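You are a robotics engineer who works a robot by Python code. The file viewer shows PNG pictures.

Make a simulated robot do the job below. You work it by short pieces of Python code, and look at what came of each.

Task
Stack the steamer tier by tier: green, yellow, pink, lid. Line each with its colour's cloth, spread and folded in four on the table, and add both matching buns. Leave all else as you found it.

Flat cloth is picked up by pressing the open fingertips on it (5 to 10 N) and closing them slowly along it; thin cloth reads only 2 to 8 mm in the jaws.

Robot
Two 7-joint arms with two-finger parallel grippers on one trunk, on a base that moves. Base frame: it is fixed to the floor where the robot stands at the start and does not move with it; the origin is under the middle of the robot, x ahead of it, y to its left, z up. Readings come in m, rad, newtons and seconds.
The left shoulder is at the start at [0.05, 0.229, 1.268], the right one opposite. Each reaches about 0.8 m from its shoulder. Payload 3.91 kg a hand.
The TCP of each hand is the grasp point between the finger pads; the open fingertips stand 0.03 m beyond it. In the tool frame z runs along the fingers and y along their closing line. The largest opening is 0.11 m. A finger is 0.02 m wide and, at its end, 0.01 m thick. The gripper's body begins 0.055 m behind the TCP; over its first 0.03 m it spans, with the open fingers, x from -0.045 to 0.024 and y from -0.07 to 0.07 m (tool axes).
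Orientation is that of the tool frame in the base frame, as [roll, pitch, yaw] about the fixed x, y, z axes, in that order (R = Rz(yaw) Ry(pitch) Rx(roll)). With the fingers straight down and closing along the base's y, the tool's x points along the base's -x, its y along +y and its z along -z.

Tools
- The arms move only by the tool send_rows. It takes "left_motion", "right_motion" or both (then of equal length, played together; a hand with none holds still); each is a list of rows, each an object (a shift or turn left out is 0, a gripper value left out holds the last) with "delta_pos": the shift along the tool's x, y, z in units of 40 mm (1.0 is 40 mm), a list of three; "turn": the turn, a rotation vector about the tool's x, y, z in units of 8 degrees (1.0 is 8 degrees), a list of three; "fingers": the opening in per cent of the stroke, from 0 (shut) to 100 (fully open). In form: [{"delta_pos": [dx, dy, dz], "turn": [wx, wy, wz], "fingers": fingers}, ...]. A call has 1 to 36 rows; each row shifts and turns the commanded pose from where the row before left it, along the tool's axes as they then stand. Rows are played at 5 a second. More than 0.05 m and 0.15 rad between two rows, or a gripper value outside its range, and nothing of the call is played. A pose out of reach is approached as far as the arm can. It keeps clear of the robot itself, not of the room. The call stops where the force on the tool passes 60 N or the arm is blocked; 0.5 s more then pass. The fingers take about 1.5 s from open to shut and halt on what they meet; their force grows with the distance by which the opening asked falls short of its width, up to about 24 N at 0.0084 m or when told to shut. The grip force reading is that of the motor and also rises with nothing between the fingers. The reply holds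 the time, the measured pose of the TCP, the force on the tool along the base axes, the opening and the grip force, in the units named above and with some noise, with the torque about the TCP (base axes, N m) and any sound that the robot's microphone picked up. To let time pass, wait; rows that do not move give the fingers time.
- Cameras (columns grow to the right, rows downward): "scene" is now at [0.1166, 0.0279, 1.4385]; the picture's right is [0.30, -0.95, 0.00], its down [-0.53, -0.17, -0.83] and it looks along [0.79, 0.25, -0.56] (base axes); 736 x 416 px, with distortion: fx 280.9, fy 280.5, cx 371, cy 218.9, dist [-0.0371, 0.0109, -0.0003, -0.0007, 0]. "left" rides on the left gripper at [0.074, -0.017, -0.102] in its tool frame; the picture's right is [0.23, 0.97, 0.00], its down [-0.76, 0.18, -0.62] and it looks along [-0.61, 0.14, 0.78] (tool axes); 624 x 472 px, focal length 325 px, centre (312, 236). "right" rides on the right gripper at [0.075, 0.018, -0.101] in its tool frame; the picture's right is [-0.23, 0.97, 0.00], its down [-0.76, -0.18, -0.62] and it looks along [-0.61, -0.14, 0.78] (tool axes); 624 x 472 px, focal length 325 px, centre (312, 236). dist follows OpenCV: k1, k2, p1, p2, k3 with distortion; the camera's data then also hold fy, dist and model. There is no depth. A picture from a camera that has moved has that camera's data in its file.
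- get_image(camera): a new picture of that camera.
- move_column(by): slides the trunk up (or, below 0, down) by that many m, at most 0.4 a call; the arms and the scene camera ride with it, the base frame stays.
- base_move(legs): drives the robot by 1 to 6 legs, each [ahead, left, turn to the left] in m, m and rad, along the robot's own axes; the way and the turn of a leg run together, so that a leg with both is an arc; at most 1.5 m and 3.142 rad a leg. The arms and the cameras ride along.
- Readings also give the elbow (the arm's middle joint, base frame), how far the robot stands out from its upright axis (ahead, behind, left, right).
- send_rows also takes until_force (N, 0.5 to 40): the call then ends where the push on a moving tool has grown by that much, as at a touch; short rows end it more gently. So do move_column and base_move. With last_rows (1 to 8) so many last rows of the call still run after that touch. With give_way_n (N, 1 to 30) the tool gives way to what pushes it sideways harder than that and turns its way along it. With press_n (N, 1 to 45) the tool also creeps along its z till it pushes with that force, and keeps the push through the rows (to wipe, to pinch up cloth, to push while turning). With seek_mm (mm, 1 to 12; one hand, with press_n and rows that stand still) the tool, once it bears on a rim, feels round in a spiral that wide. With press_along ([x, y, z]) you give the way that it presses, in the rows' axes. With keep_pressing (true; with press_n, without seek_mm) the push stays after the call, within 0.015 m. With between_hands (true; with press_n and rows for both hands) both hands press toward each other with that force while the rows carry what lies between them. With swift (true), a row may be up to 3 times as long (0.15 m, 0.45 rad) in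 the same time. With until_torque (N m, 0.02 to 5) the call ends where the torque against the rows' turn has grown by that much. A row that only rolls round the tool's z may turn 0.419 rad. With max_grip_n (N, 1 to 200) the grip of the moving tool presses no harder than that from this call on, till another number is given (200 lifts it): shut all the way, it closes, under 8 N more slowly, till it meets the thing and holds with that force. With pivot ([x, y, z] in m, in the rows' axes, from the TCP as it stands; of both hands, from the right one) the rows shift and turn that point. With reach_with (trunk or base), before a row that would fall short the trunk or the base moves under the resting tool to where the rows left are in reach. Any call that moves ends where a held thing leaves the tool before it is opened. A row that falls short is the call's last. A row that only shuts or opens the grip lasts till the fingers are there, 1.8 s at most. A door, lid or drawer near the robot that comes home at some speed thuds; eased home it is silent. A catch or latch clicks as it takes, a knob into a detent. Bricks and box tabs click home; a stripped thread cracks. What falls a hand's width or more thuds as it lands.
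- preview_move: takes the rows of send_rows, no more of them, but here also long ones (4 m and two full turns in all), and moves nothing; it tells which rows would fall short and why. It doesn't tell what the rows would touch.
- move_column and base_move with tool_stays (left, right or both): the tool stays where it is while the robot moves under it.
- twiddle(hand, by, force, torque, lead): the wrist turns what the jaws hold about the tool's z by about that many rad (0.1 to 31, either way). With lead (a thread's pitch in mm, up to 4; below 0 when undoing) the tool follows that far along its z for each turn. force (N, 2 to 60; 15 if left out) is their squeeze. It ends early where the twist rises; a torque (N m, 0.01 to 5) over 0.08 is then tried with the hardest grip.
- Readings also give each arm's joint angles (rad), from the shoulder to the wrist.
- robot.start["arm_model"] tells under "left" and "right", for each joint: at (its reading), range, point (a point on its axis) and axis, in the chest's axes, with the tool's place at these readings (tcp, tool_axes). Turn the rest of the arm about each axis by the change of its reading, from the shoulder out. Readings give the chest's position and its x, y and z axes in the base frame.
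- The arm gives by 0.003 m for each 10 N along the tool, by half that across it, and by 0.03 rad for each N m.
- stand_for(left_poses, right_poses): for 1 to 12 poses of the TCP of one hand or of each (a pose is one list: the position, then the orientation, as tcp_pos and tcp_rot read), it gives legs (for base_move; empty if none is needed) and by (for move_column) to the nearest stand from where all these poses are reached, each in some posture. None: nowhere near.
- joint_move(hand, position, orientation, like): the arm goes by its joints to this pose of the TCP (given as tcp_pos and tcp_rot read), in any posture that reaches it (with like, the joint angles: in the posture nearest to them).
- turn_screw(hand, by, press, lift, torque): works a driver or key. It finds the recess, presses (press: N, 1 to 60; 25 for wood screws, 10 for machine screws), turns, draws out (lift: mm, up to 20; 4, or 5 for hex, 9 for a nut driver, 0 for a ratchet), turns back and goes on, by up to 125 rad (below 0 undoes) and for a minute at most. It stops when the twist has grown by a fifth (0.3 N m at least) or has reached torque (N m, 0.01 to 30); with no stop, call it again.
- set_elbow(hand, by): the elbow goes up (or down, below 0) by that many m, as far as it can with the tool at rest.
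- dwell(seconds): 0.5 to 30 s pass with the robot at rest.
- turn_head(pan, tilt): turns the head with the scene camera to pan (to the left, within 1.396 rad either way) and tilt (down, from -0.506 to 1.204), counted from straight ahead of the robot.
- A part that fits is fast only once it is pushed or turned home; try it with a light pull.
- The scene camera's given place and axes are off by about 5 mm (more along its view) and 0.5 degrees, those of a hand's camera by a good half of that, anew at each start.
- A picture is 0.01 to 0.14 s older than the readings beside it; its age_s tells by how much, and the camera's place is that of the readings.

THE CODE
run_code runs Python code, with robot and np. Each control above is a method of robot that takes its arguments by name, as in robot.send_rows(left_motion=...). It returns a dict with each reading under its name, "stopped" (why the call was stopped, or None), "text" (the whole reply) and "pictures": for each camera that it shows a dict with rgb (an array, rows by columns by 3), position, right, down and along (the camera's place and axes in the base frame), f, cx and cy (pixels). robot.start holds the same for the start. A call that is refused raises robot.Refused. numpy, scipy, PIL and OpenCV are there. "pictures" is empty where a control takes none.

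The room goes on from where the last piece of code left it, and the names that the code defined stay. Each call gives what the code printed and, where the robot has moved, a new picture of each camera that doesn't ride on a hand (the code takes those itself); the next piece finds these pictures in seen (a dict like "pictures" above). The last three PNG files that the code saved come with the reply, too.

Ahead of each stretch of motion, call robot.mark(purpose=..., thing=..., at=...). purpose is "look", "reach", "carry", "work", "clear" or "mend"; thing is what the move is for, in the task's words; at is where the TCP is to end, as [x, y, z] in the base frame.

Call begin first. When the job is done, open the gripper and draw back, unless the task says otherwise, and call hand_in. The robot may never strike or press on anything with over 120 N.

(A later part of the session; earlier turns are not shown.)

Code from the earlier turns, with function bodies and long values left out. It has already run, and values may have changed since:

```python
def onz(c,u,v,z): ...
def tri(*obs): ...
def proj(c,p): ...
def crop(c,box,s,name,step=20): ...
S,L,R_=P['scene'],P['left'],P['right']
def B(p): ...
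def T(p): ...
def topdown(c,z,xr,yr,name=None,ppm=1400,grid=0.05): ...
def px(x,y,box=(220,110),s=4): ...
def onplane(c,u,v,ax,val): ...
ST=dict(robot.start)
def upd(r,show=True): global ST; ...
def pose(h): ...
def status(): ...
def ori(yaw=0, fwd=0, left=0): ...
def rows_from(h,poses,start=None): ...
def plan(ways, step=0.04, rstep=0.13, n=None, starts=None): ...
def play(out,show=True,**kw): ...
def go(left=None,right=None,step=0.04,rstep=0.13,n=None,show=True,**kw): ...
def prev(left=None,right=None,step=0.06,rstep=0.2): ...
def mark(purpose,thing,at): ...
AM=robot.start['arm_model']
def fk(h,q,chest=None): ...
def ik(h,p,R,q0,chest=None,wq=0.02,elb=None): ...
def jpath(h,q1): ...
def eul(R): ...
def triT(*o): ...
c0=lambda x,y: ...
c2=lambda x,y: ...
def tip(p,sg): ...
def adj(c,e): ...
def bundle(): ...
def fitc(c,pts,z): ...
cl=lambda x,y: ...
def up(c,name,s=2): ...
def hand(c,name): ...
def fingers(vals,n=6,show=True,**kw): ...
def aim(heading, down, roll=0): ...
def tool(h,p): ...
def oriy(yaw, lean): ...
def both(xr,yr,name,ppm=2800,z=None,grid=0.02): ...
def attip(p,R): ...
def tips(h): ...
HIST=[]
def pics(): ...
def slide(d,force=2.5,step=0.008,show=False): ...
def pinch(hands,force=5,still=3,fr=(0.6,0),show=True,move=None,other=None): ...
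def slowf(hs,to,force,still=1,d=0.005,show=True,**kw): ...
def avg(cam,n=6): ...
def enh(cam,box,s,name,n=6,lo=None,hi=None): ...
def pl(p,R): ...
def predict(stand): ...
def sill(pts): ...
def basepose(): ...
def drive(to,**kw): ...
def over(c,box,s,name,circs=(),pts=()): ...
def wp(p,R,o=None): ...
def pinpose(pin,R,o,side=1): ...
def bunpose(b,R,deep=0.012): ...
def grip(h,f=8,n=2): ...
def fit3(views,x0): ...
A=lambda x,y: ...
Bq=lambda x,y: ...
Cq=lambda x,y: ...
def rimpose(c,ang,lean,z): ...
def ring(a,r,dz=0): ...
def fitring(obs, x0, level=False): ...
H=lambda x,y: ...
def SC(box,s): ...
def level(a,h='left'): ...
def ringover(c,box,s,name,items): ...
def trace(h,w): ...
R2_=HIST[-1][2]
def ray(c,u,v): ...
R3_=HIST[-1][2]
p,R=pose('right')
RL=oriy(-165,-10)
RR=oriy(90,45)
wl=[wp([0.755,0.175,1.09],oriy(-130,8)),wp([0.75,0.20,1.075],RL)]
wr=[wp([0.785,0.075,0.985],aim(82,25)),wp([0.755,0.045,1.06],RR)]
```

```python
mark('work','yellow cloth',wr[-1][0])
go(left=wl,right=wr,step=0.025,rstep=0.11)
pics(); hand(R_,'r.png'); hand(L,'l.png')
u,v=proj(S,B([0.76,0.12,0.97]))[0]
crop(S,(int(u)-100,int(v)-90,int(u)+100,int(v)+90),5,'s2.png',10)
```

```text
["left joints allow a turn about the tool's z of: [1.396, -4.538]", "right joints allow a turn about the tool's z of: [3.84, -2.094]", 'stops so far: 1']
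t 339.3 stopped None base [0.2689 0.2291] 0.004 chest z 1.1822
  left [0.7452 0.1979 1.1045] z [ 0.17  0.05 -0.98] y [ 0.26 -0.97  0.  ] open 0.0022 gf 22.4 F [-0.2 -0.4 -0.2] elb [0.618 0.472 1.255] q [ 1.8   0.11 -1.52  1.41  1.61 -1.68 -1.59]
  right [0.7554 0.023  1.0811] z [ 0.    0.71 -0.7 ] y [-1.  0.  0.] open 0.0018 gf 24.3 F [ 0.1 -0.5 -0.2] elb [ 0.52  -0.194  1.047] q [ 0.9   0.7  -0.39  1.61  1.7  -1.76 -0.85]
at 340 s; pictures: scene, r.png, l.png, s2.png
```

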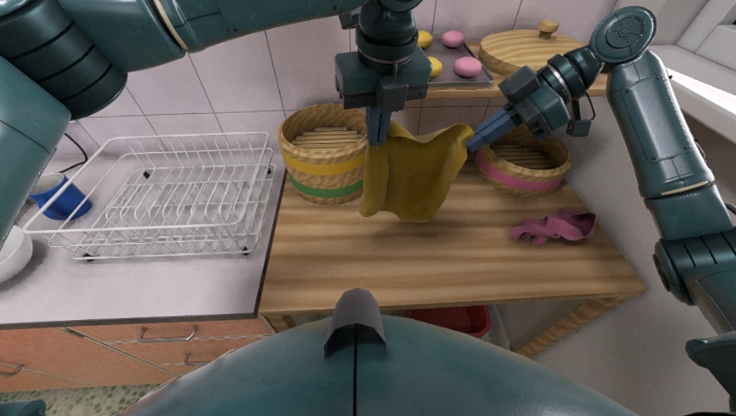

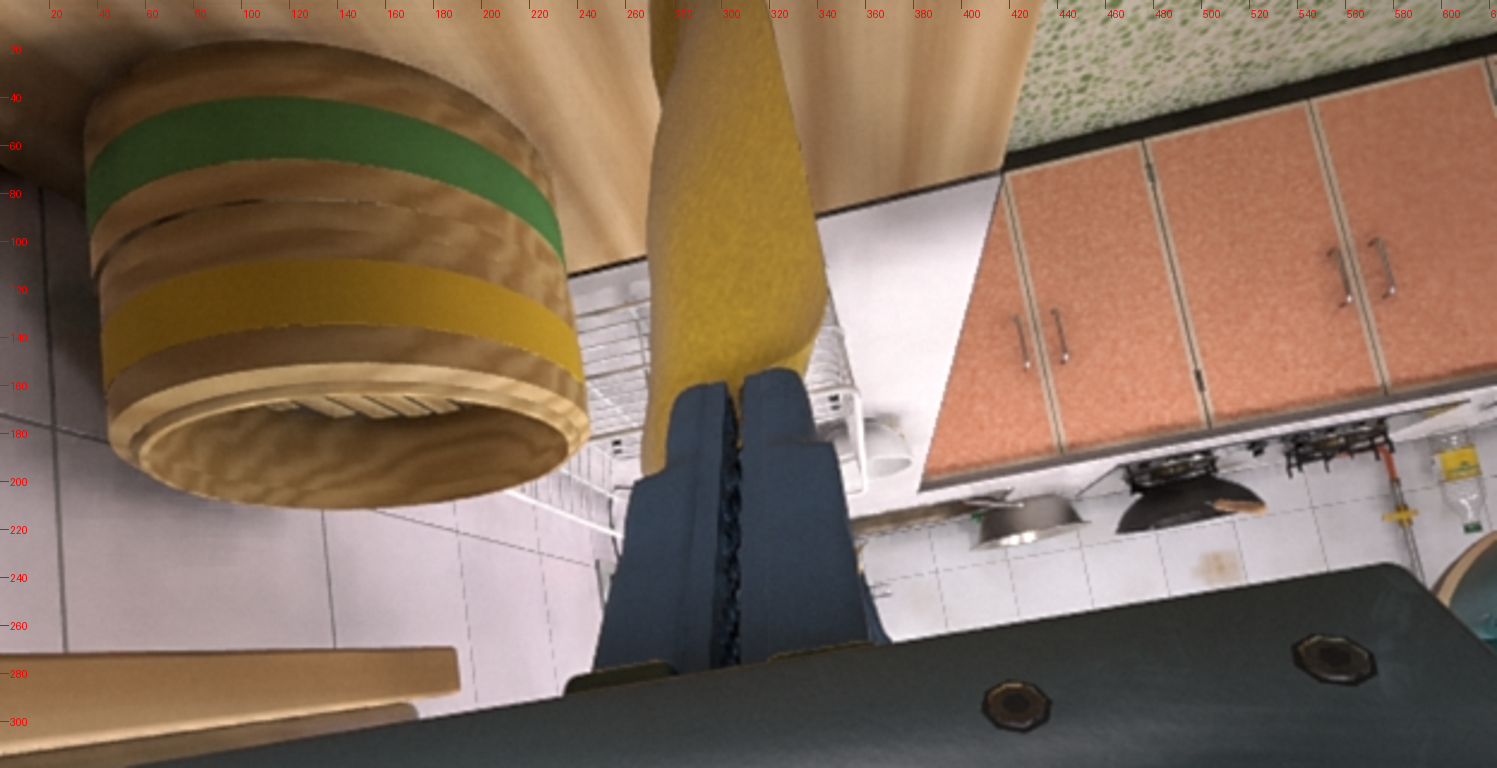

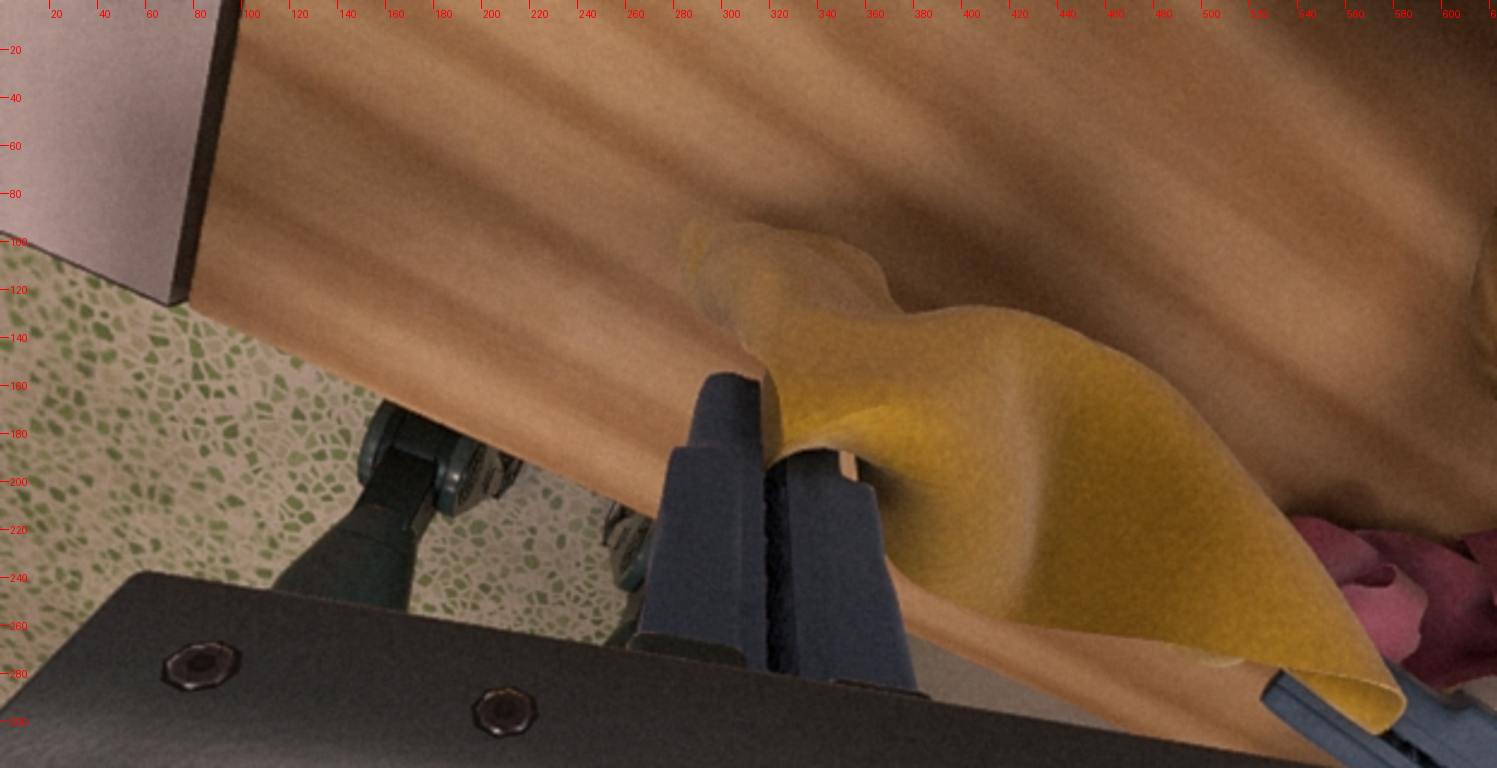

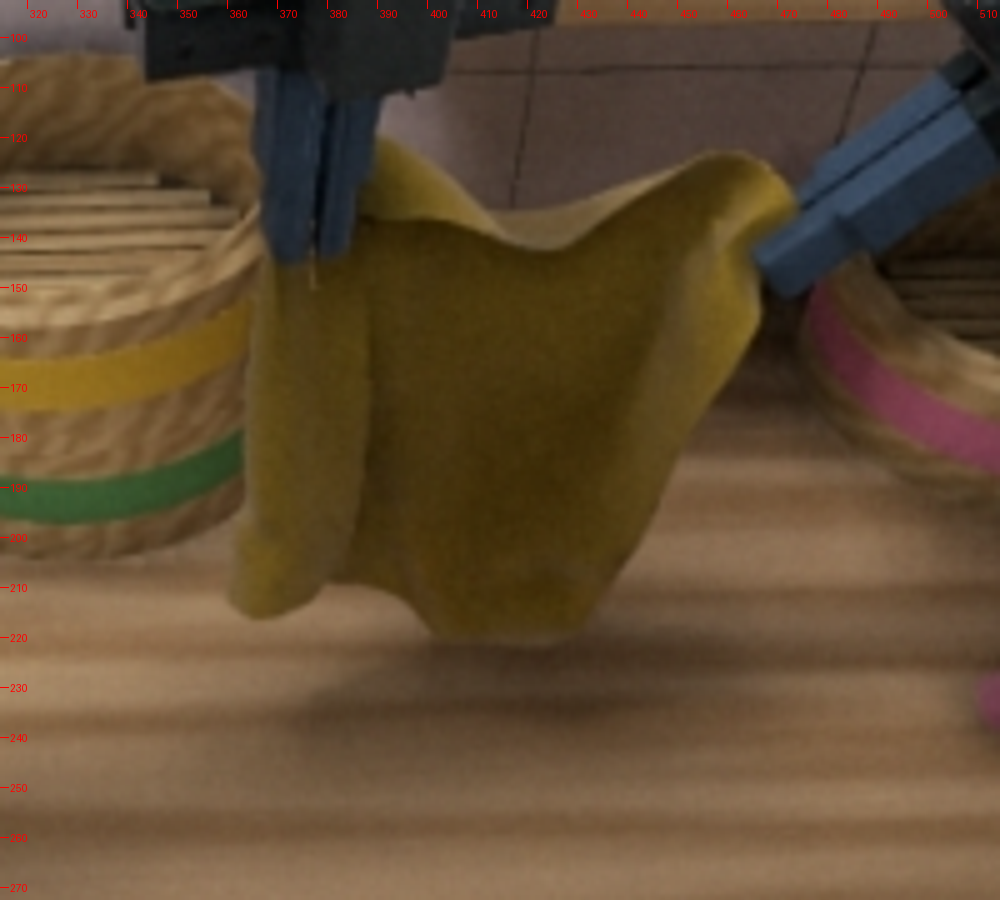

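```python
pl,Rl_=pose('left');pr,Rr_=pose('right')
wl=[(pl+[0,0.025,0.0],Rl_,None)];wr=[(pr+[0,-0.05,0.008],Rr_,None)]
mark('work','yellow cloth',wr[-1][0])
go(left=wl,right=wr,step=0.006,until_force=1.5)
print(tips('left'),tips('right'),np.linalg.norm(tips('left')-tips('right')))
pics(); hand(R_,'r.png'); hand(L,'l.png')
u,v=proj(S,B([0.76,0.11,0.97]))[0]
enh('scene',(int(u)-100,int(v)-90,int(u)+100,int(v)+90),5,'s2.png')
```

```text
["left joints allow a turn about the tool's z of: [1.396, -4.538]", "right joints allow a turn about the tool's z of: [4.014, -2.094]", 'stops so far: 1', "stopped in row 6 (right hand): the force on the tool changed by as much as was asked; the commanded pose now lies on the row's line, as far along as the tool got"]
t 341.7 stopped stopped in row 6 (right hand): the force on the tool changed by as much as was asked; the commanded pose now lies on the row's line, as far along as the tool got base [0.2689 0.2291] 0.004 chest z 1.1817
  left [0.7449 0.2088 1.1044] z [ 0.17  0.05 -0.98] y [ 0.26 -0.97  0.  ] open 0.0022 gf 22.7 F [-0.2 -0.4  0. ] elb [0.617 0.483 1.254] q [ 1.8   0.14 -1.52  1.44  1.61 -1.68 -1.59]
  right [0.7551 0.0024 1.0842] z [ 0.    0.71 -0.7 ] y [-1.  0.  0.] open 0.0018 gf 24.3 F [ 0.1  0.1 -0.2] elb [ 0.512 -0.21   1.06 ] q [ 0.93  0.77 -0.43  1.58  1.77 -1.74 -0.9 ]
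[0.7499 0.2101 1.0749] [0.7551 0.0237 1.0631] 0.1868471770382887
at 343 s; pictures: scene, r.png, l.png, s2.png
```

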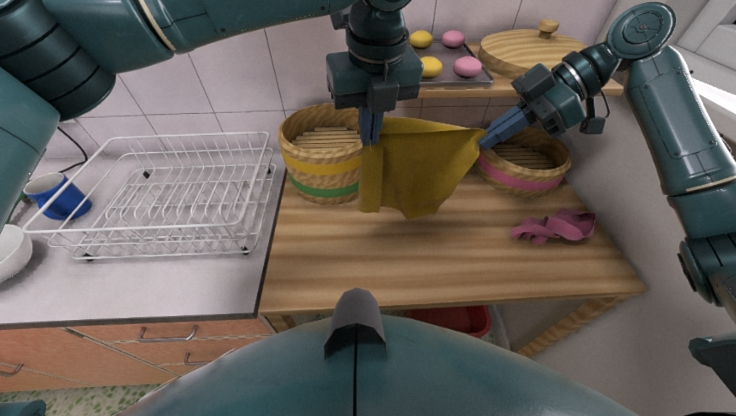

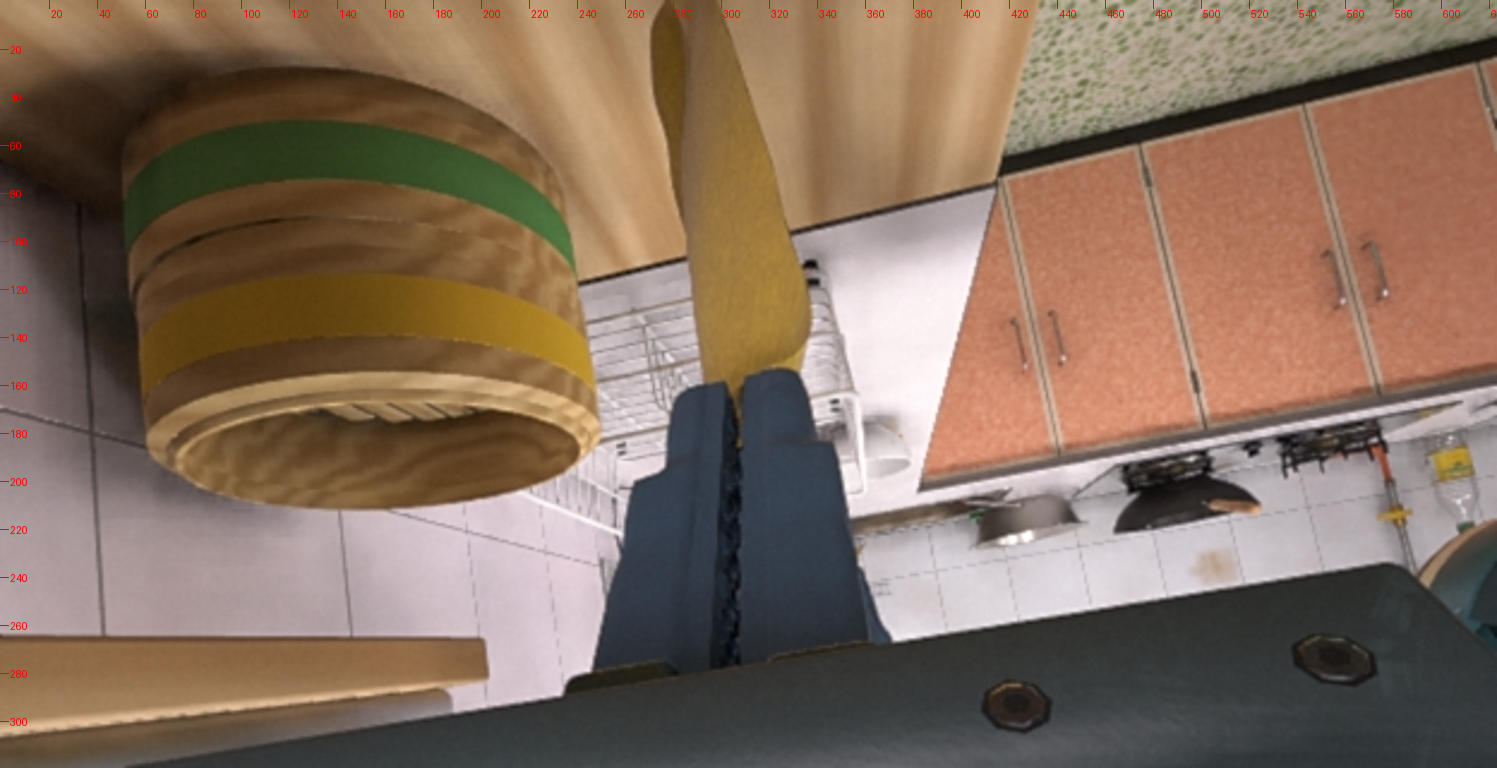

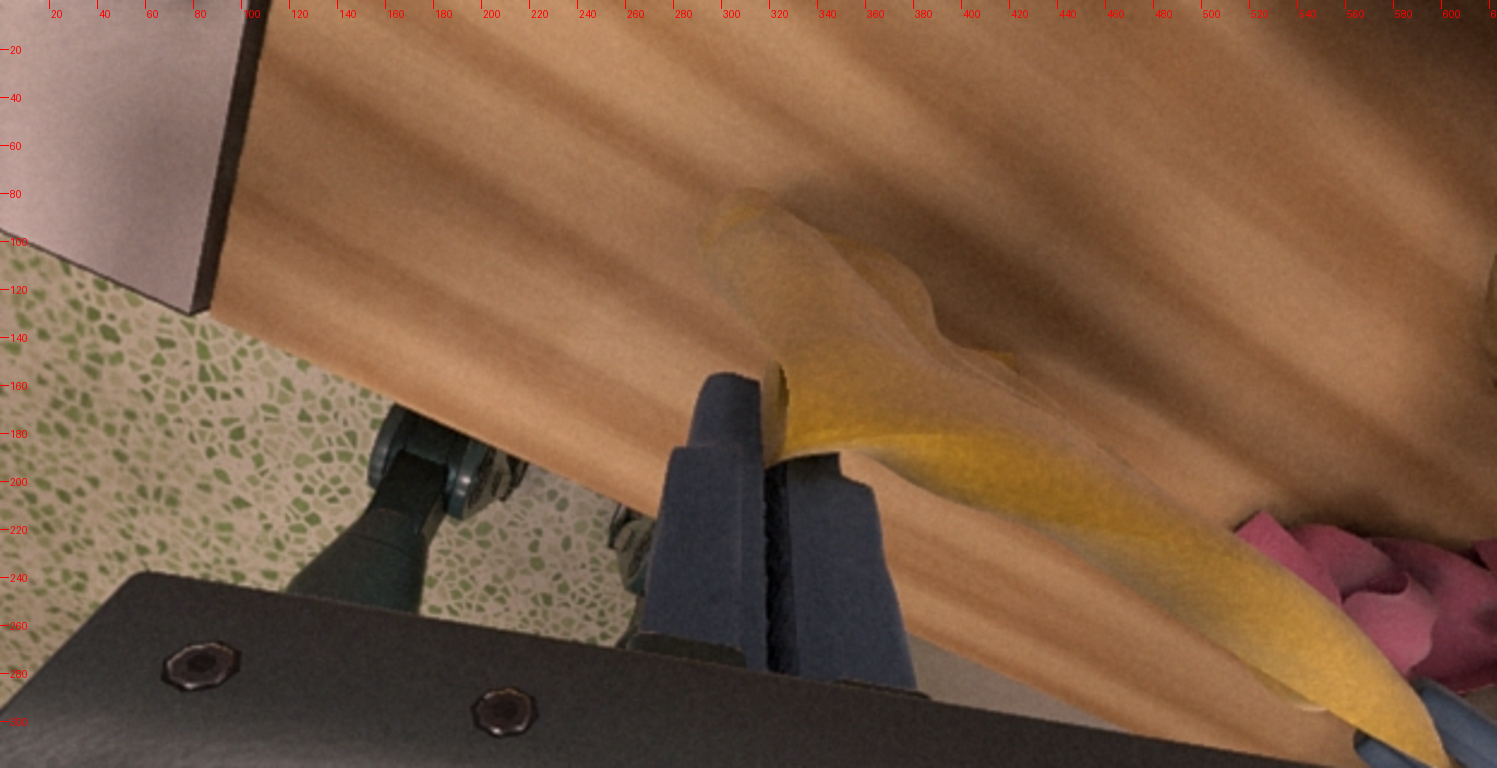

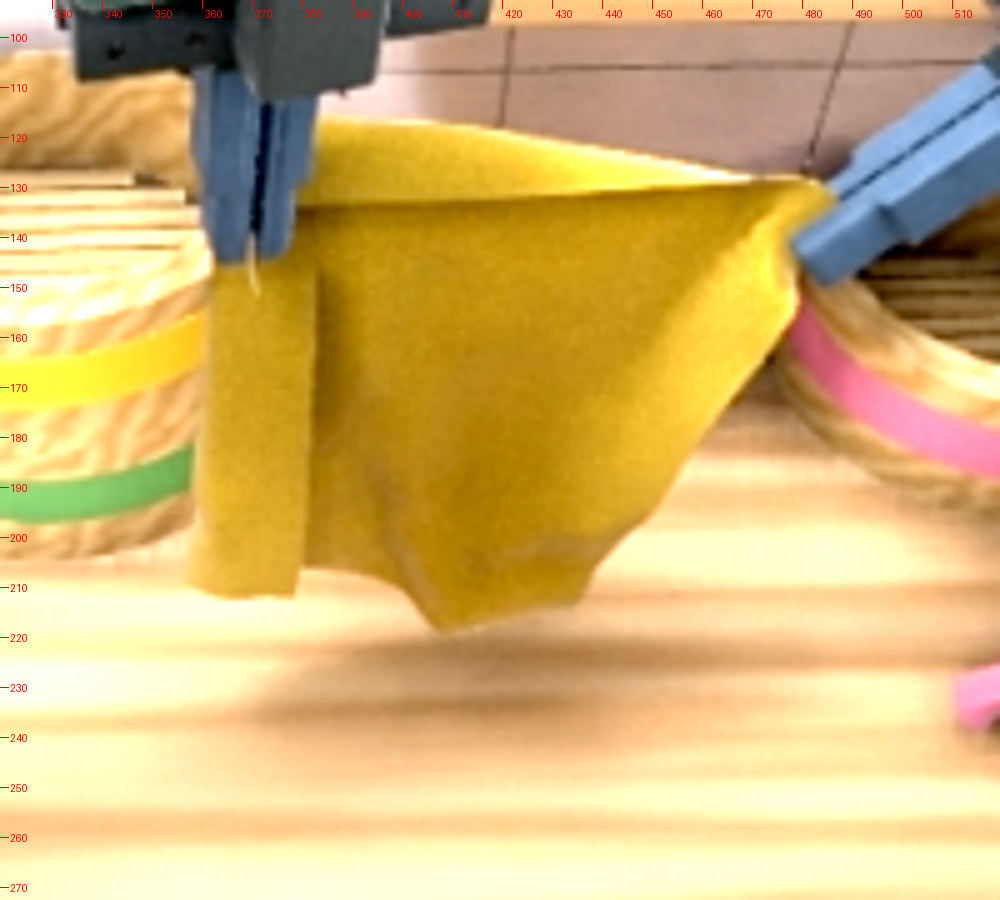

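```python
def onx(c,u,v,X):
    o,d=ray(c,u,v);o=T(o);d=T(d);return o+d*(X-o[0])/d[0]
for uv in((408,219),(435,213),(358,209),(379,211),(390,208),(447,197)):
    print(uv,onx(S,*uv,0.765).round(3),onx(S,*uv,0.745).round(3))
dd=np.array([0.008,-0.183,-0.008])
PL=[(0.81,0.222,1.068),(0.853,0.225,1.04),(0.835,0.215,1.0),(0.76,0.185,0.935),(0.68,0.15,0.865),(0.622,0.125,0.822)]
RLs=[oriy(-185,-8),oriy(-200,-5),oriy(-205,-3),oriy(-200,0),oriy(-190,0),oriy(-180,0)]
RRs=[ori(90,20,32),ori(90,35,25),ori(90,38,22),ori(90,40,18),ori(90,40,14),ori(90,40,12)]
wl=[wp(p,R) for p,R in zip(PL,RLs)];wr=[wp(np.array(p)+dd,R) for p,R in zip(PL,RRs)]
print(ori(90,0,45).round(2))
trace('right',wr);trace('left',wl);prev(left=wl,right=wr)
```

```text
(408, 219) [0.765 0.122 0.859] [0.745 0.127 0.883]
(435, 213) [0.765 0.064 0.876] [0.745 0.072 0.899]
(358, 209) [0.765 0.231 0.898] [0.745 0.23  0.92 ]
(379, 211) [0.765 0.186 0.889] [0.745 0.188 0.912]
(390, 208) [0.765 0.164 0.898] [0.745 0.167 0.92 ]
(447, 197) [0.765 0.048 0.925] [0.745 0.057 0.945]
[[-0.   -1.    0.  ]
 [-0.71  0.    0.71]
 [-0.71  0.   -0.71]]
right sill 0.024 err 0.0 0.0 end q [-0.34  1.37 -0.45  2.31  0.15 -0.65 -0.21] elbow [ 0.313 -0.304  1.111] wrist [ 0.49  -0.1    0.978]
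left sill 0.455 err 0.0 0.0 end q [ 1.32 -0.06 -1.76  1.51  1.33 -1.38 -1.53] elbow [0.614 0.419 1.103] wrist [0.622 0.125 1.042]
every row is in reach
at 343 s; pictures: scene
```

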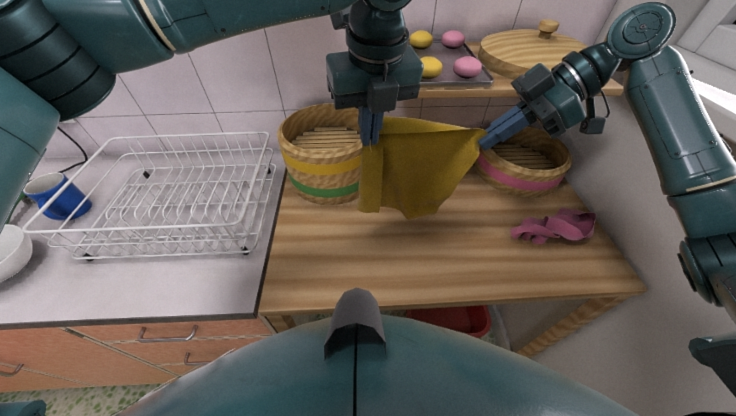

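```python
for f,l in((40,30),(25,30),(20,45),(30,45),(10,20),(25,12)):
    RRs=[ori(90,20,38),ori(90,f*0.8,l),ori(90,f,l),ori(90,f,l),ori(90,f,l),ori(90,f,l)]
    wr=[wp(np.array(p)+dd,R) for p,R in zip(PL,RRs)];print(f,l,end=' ');trace('right',wr)
```

```text
40 30 right sill 0.027 err 0.0 0.0 end q [-0.74  1.31 -0.01  2.14  0.93 -0.2  -0.93] elbow [ 0.279 -0.301  1.109] wrist [ 0.495 -0.159  0.955]
25 30 right sill 0.023 err 0.0 0.0 end q [-0.27  1.46 -0.39  2.1   1.44 -0.42 -1.18] elbow [ 0.325 -0.309  1.136] wrist [ 0.541 -0.164  0.985]
20 45 right sill 0.101 err 0.0 0.0 end q [-0.39  0.95  0.09  1.88  1.72 -1.02 -1.66] elbow [ 0.27  -0.255  1.009] wrist [ 0.562 -0.21   0.958]
30 45 right sill 0.115 err 0.0 0.0 end q [-0.51  0.85  0.19  1.93  1.7  -0.9  -1.79] elbow [ 0.237 -0.237  0.997] wrist [ 0.531 -0.206  0.943]
10 20 right sill 0.03 err 0.0 0.0 end q [ 0.21  1.31 -0.64  2.07  1.33 -0.99 -0.98] elbow [ 0.353 -0.298  1.095] wrist [ 0.593 -0.133  1.017]
25 12 right sill 0.023 err 0.0 0.0 end q [ 0.2   1.4  -0.81  2.26  0.76 -0.8  -0.55] elbow [ 0.345 -0.305  1.12 ] wrist [ 0.538 -0.102  1.009]
at 343 s; pictures: none, as the robot has not moved
```

```python
print(np.array(AM['right']['range']).round(2).tolist())
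def trace2(h,w,q,start,verbose=False):
    out=[]
    for p,R,o in plan({h:w},starts={h:start})[h]:
        q,e1,e2,pts=ik(h,p,R,q);out.append((sill(pts),e1,e2))
        if verbose: print(p.round(3),q.round(2),pts[3].round(3))
    out=np.array(out);print(h,'sill',out[:,0].min(),'err',out[:,1].max(),out[:,2].max(),'end q',q.round(2),'elbow',pts[3].round(3),'wrist',pts[5].round(3));return q
for f,l in((35,30),(25,30),(30,40),(40,20)):
    RRs=[ori(90,20,38),ori(90,f,l),ori(90,f,l),ori(90,f,l),ori(90,f,l),ori(90,f,l)]
    wr=[wp(np.array(p)+dd,R) for p,R in zip(PL,RRs)];print(f,l)
    q=trace2('right',wr[:2],np.array(ST['right_joint angles']),pose('right'))
    q2,e1,e2,pts=ik('right',wr[1][0],wr[1][1],q,elb=0.93);print('  lowered',q2.round(2),e1,e2,pts[3].round(3))
    trace2('right',wr[2:],q2,wr[1][:2])
```

```text
[[-1.15, 2.97], [-0.4, 2.57], [-2.57, 2.57], [0.03, 2.51], [-2.86, 2.86], [-2.01, 2.01], [-3.0, 3.0]]
35 30
right sill 0.121 err 0.0 0.0 end q [ 0.88  0.72 -0.55  1.73  1.16 -1.3  -0.95] elbow [ 0.514 -0.197  1.042] wrist [ 0.741 -0.061  1.185]
  lowered [ 0.72  0.11  0.09  1.73  0.61 -1.8  -1.36] 0.0009 0.004 [ 0.536 -0.038  0.963]
right sill 0.202 err 0.0 0.0 end q [-0.27  0.07  0.55  2.13  0.93 -1.54 -1.89] elbow [ 0.251 -0.035  0.88 ] wrist [ 0.51  -0.161  0.967]
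25 30
right sill 0.119 err 0.0 0.0 end q [ 0.99  0.67 -0.59  1.57  1.26 -1.45 -0.99] elbow [ 0.537 -0.184  1.059] wrist [ 0.772 -0.064  1.203]
  lowered [ 0.83  0.12  0.08  1.59  0.63 -1.93 -1.33] 0.0018 0.008 [ 0.558 -0.038  0.989]
right sill 0.189 err 0.0 0.0 end q [-0.16  0.12  0.52  2.1   0.86 -1.74 -1.78] elbow [ 0.286 -0.048  0.876] wrist [ 0.541 -0.164  0.985]
30 40
right sill 0.119 err 0.0 0.0 end q [ 0.85  0.7  -0.47  1.61  1.35 -1.29 -1.07] elbow [ 0.513 -0.193  1.035] wrist [ 0.76  -0.093  1.173]
  lowered [ 0.74  0.16  0.14  1.62  0.81 -1.79 -1.34] 0.0012 0.006 [ 0.539 -0.051  0.97 ]
right sill 0.18 err 0.0 0.0 end q [-0.19  0.12  0.59  2.    1.09 -1.67 -1.87] elbow [ 0.276 -0.051  0.878] wrist [ 0.529 -0.193  0.955]
40 20
right sill 0.121 err 0.0 0.0 end q [ 0.91  0.72 -0.64  1.82  0.94 -1.34 -0.84] elbow [ 0.518 -0.196  1.047] wrist [ 0.723 -0.027  1.188]
  lowered [ 0.69  0.07  0.03  1.83  0.4  -1.78 -1.39] 0.0007 0.003 [ 0.53  -0.022  0.956]
right sill 0.229 err 0.0 0.0 end q [-0.38  0.05  0.46  2.24  0.77 -1.35 -1.88] elbow [ 0.221 -0.026  0.888] wrist [ 0.492 -0.127  0.97 ]
at 343 s; pictures: none, as the robot has not moved
```

```python
PL=[(0.81,0.218,1.06),(0.86,0.22,1.028),(0.84,0.213,0.995),(0.765,0.183,0.93),(0.685,0.15,0.865),(0.625,0.127,0.822)]
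RRs=[ori(90,22,36),ori(90,36,28),ori(90,36,27),ori(90,36,25),ori(90,36,22),ori(90,36,20)]
wl=[wp(p,R) for p,R in zip(PL,RLs)];wr=[wp(np.array(p)+dd,R) for p,R in zip(PL,RRs)]
mark('work','yellow cloth',wr[-1][0])
go(left=wl[:2],right=wr[:2],step=0.025,rstep=0.1)
upd(robot.set_elbow(hand='right',by=-0.06))
trace('right',wr[2:])
pics(); hand(R_,'r.png'); hand(L,'l.png')
u,v=proj(S,B([0.86,0.11,0.92]))[0]
enh('scene',(int(u)-100,int(v)-80,int(u)+100,int(v)+80),5,'s2.png')
```

```text
["left joints allow a turn about the tool's z of: [0.175, -5.585]", "right joints allow a turn about the tool's z of: [4.887, -2.094]", 'stops so far: 1']
t 345.1 stopped None base [0.2689 0.2291] 0.004 chest z 1.1817
  left [0.8581 0.2206 1.058 ] z [ 0.09 -0.03 -1.  ] y [-0.34 -0.94  0.  ] open 0.0022 gf 22.9 F [-0.  -0.2 -0.2] elb [0.624 0.431 1.214] q [ 1.67 -0.02 -1.52  0.8   1.56 -1.6  -2.68]
  right [0.8516 0.0242 1.042 ] z [ 0.56  0.44 -0.7 ] y [-0.82  0.14 -0.56] open 0.0018 gf 24.0 F [-0.2 -0.2 -0.1] elb [ 0.514 -0.196  1.039] q [ 0.87  0.71 -0.57  1.71  1.12 -1.28 -0.97]
t 346.3 stopped None base [0.2689 0.2291] 0.004 chest z 1.1822
  left [0.8578 0.2202 1.0582] z [ 0.09 -0.03 -1.  ] y [-0.34 -0.94  0.  ] open 0.0022 gf 23.0 F [-0.2 -0.2 -0.4] elb [0.624 0.431 1.214] q [ 1.67 -0.02 -1.52  0.8   1.56 -1.6  -2.67]
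  right [0.8517 0.0233 1.0414] z [ 0.56  0.44 -0.7 ] y [-0.82  0.14 -0.56] open 0.0018 gf 23.5 F [ 0.3 -0.1 -0.2] elb [ 0.522 -0.125  0.984] q [ 0.73  0.43 -0.21  1.7   0.87 -1.55 -1.15]
right sill 0.215 err 0.0 0.0 end q [-0.49  0.54  0.23  2.23  0.84 -1.08 -1.45] elbow [ 0.211 -0.164  0.94 ] wrist [ 0.506 -0.126  0.98 ]
at 348 s; pictures: scene, r.png, l.png, s2.png
```

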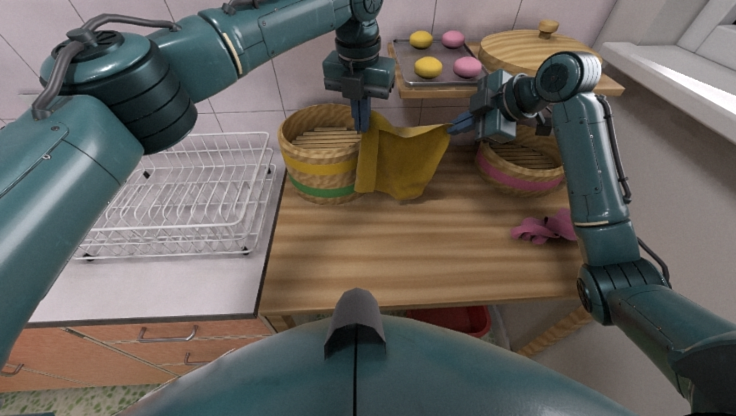

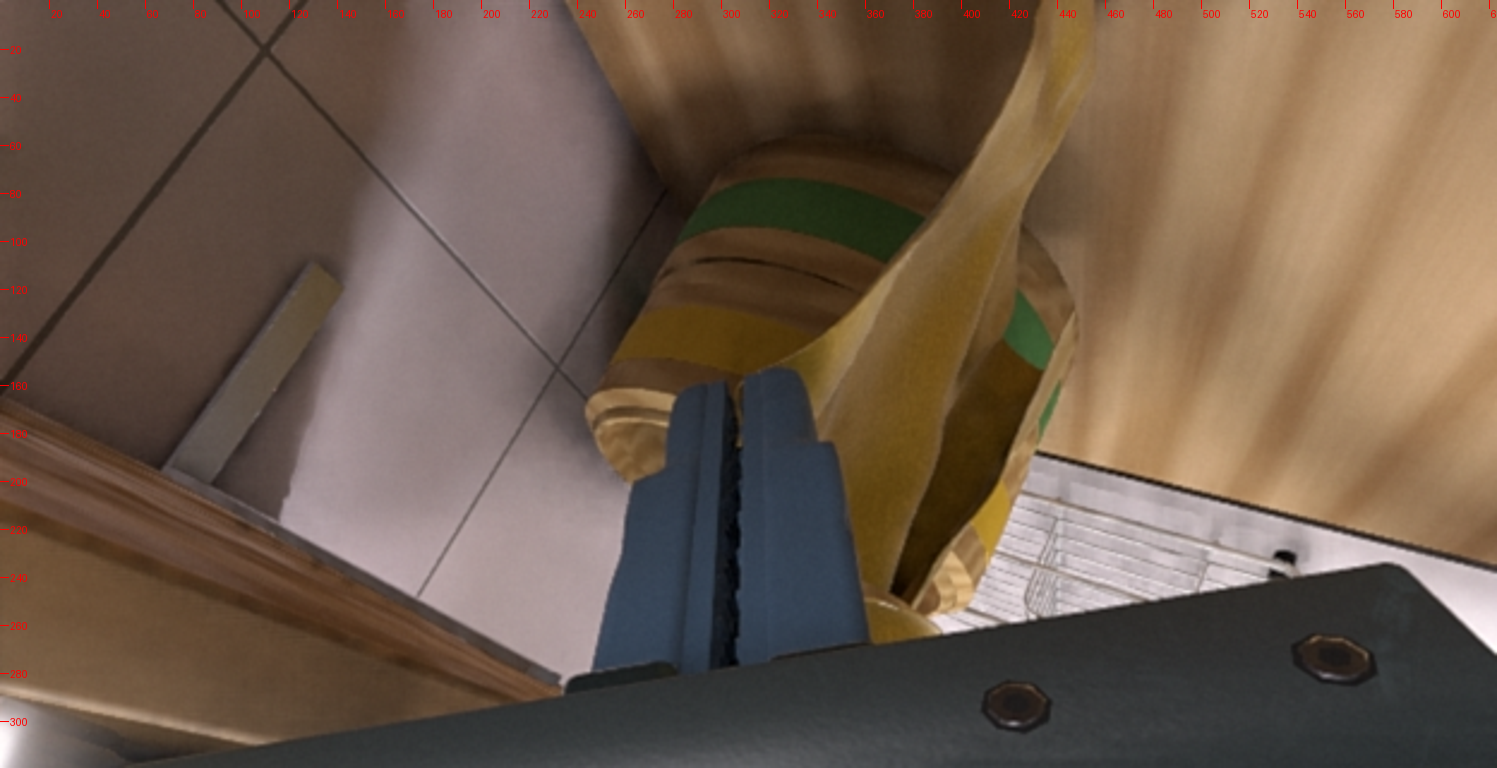

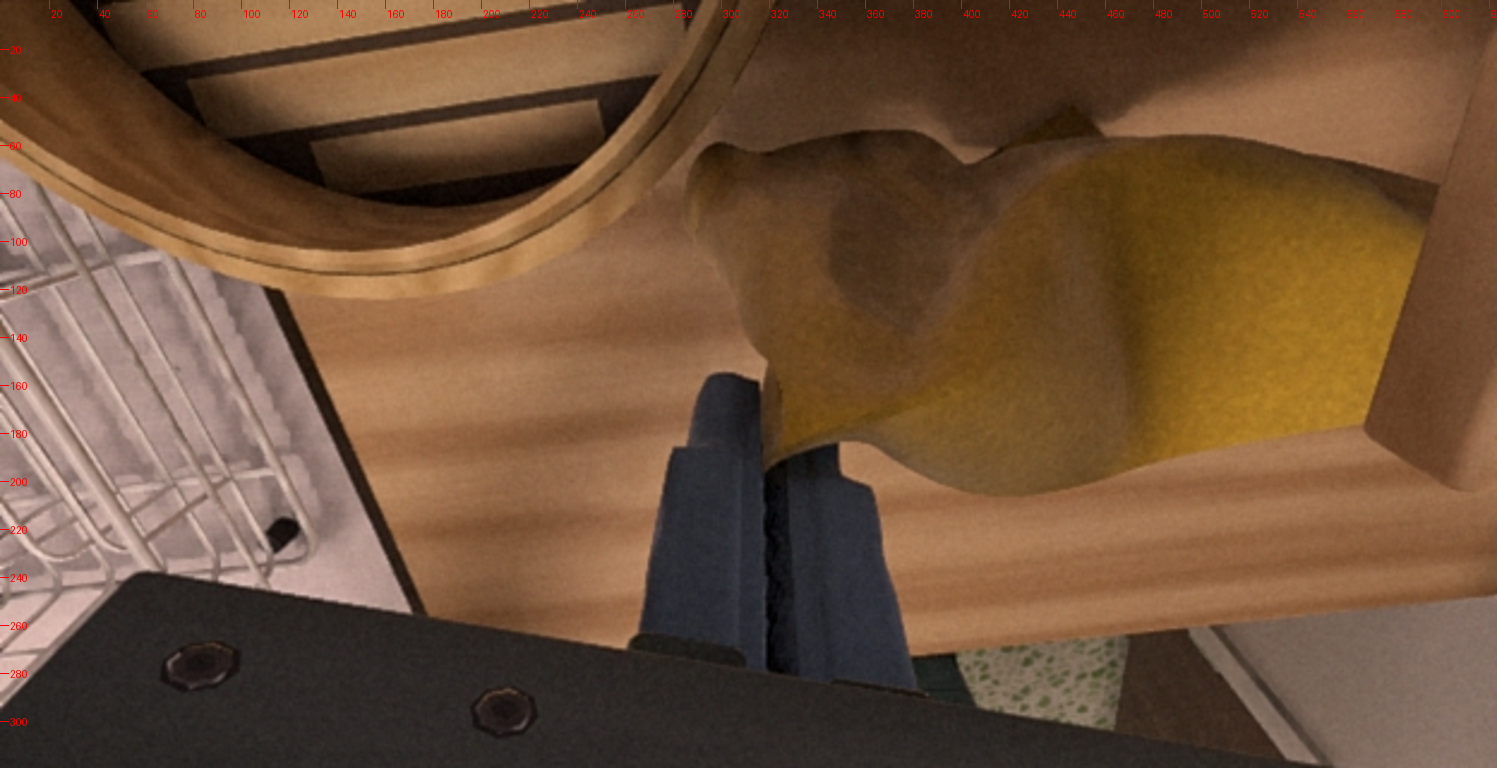

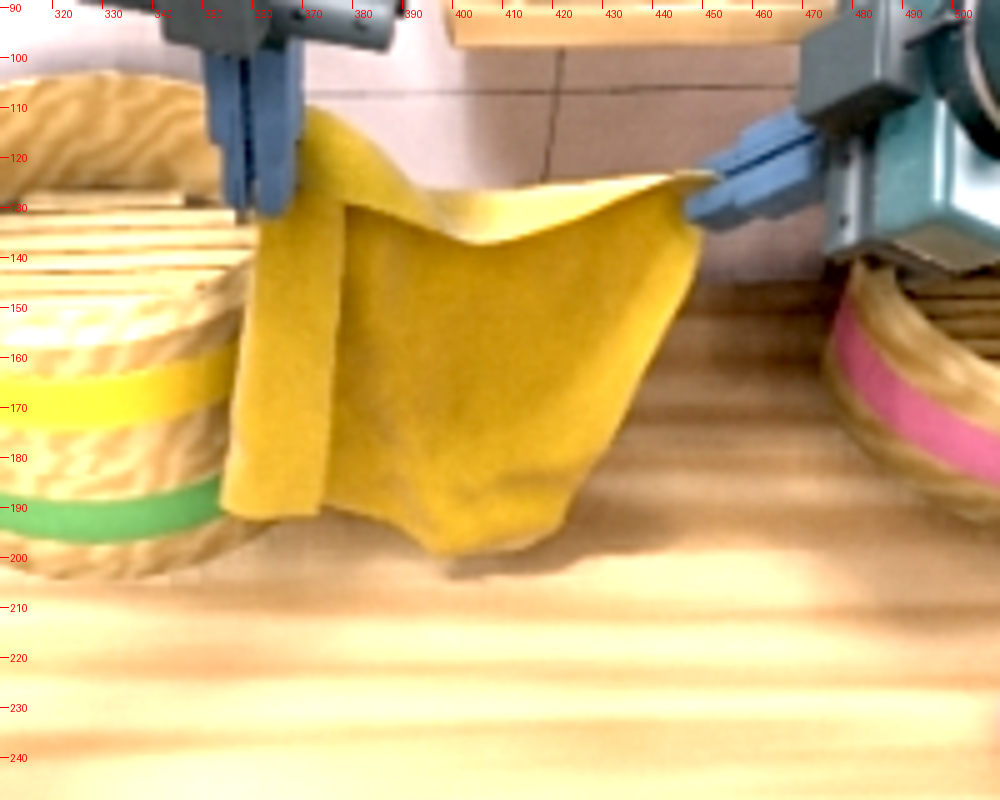

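```python
dd=np.array([0.006,-0.190,-0.006])
PL=[(0.845,0.216,0.992),(0.775,0.18,0.93),(0.695,0.145,0.868),(0.625,0.125,0.822)]
RLs=[oriy(-198,-3),oriy(-195,0),oriy(-188,0),oriy(-180,0)]
wl=[wp(p,R) for p,R in zip(PL,RLs)];wr=[wp(np.array(p)+dd,R) for p,R in zip(PL,RRs[2:])]
go(left=wl[:3],right=wr[:3],step=0.018,rstep=0.1)
pics(); hand(R_,'r.png'); hand(L,'l.png')
u,v=proj(S,B([0.76,0.05,0.82]))[0]
enh('scene',(int(u)-100,int(v)-80,int(u)+100,int(v)+80),5,'s2.png')
trace('right',wr[3:])
```

```text
["left joints allow a turn about the tool's z of: [1.047, -5.236]", "right joints allow a turn about the tool's z of: [2.269, -2.269]", 'stops so far: 1']
t 351.2 stopped None base [0.2689 0.2291] 0.004 chest z 1.1805
  left [0.6936 0.1454 0.8984] z [-0. -0. -1.] y [-0.14 -0.99  0.  ] open 0.0022 gf 22.9 F [-0.2 -0.3 -0.2] elb [0.622 0.435 1.133] q [ 1.42 -0.01 -1.69  1.37  1.45 -1.43 -1.89]
  right [ 0.6842 -0.0545  0.8839] z [ 0.58  0.34 -0.74] y [-0.81  0.12 -0.58] open 0.0018 gf 23.9 F [0.2 0.2 0.1] elb [ 0.296 -0.183  0.929] q [-0.17  0.62  0.12  2.16  0.87 -1.23 -1.3 ]
right sill 0.205 err 0.0 0.0 end q [-0.51  0.57  0.26  2.23  0.88 -1.07 -1.45] elbow [ 0.208 -0.173  0.946] wrist [ 0.504 -0.135  0.982]
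at 352 s; pictures: scene, r.png, l.png, s2.png
```

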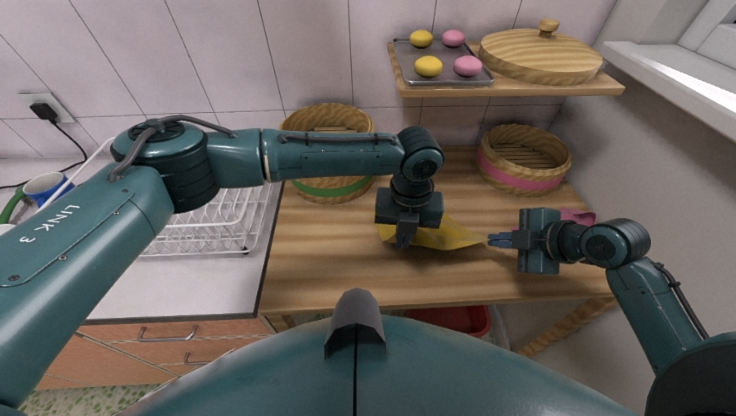

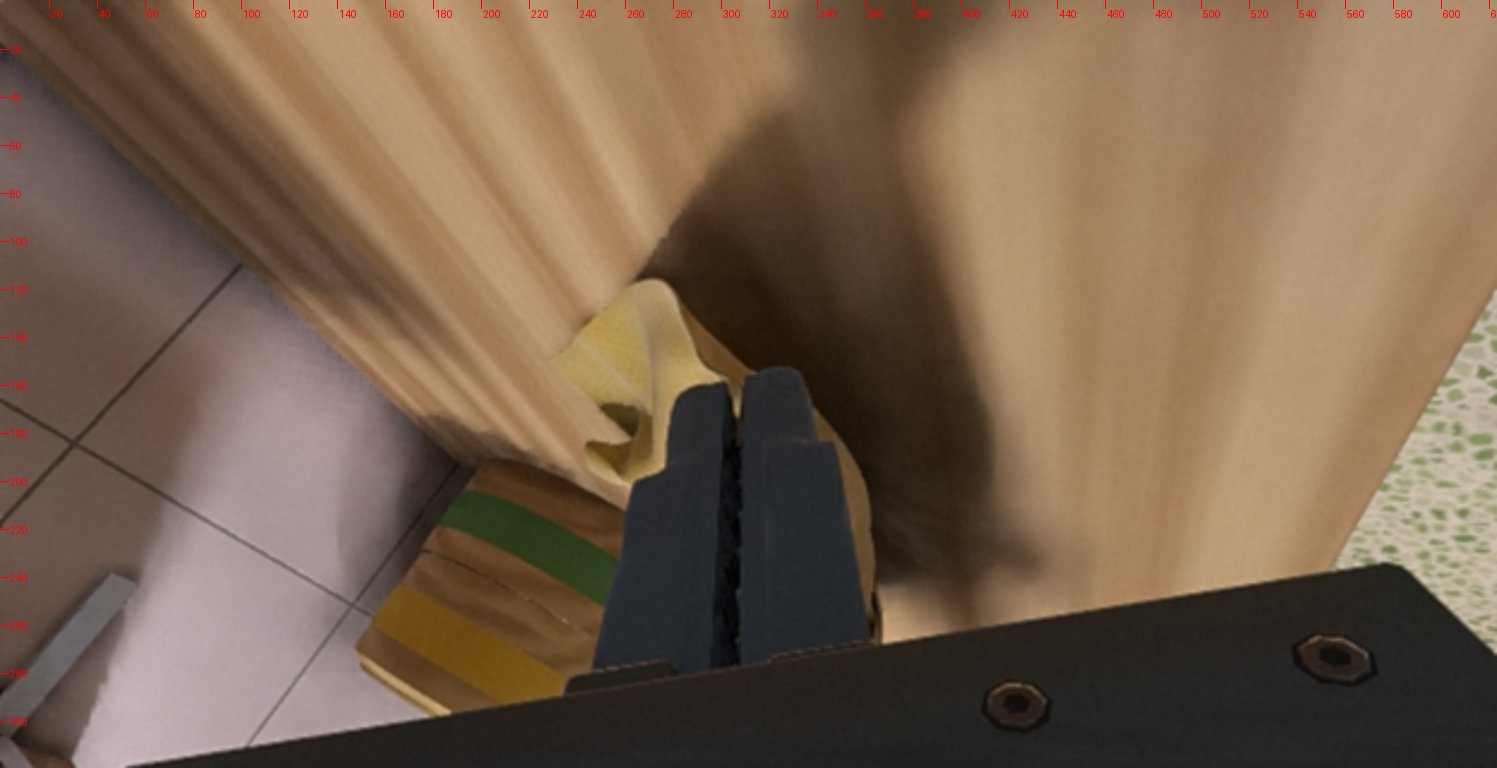

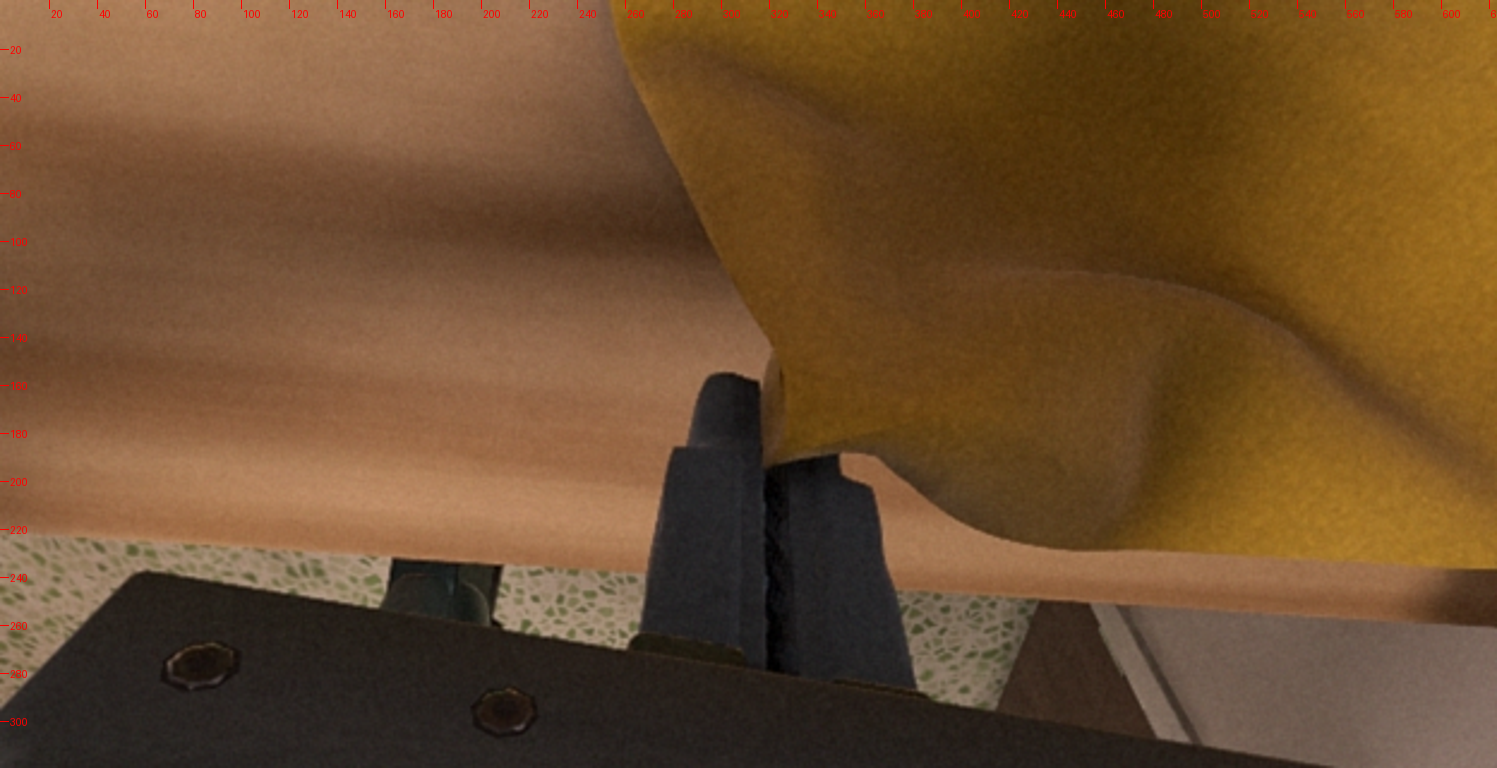

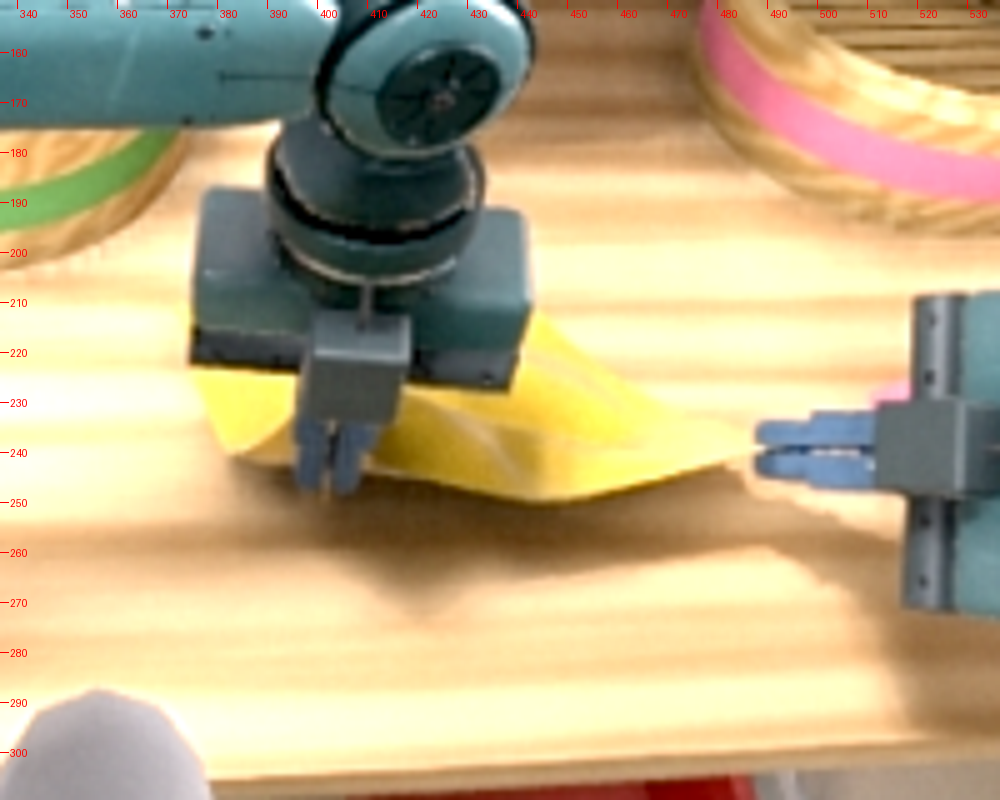

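```python
P=np.array([0.618,0.142,0.824]);dd=np.array([0.004,-0.193,-0.006])
wl=[wp(P,oriy(-182,0))];wr=[wp(P+dd,ori(90,36,20))]
go(left=wl,right=wr,step=0.018,rstep=0.1)
pics(); hand(R_,'r.png'); hand(L,'l.png')
u,v=proj(S,B([0.72,0.07,0.82]))[0]
enh('scene',(int(u)-100,int(v)-80,int(u)+100,int(v)+80),5,'s2.png')
```

```text
["left joints allow a turn about the tool's z of: [1.396, -5.061]", "right joints allow a turn about the tool's z of: [1.92, -2.793]", 'stops so far: 1']
t 353.7 stopped None base [0.2689 0.2291] 0.004 chest z 1.1815
  left [0.6184 0.1428 0.8539] z [-0.  0. -1.] y [-0.04 -1.   -0.  ] open 0.0022 gf 22.5 F [-0.2 -0.2 -0.2] elb [0.616 0.438 1.104] q [ 1.33 -0.   -1.77  1.58  1.32 -1.39 -1.55]
  right [ 0.6046 -0.0611  0.8404] z [ 0.58  0.32 -0.75] y [-0.81  0.1  -0.58] open 0.0018 gf 24.0 F [-0.1  0.1 -0.1] elb [ 0.2   -0.17   0.948] q [-0.54  0.56  0.24  2.28  0.84 -1.06 -1.42]
at 354 s; pictures: scene, r.png, l.png, s2.png
```

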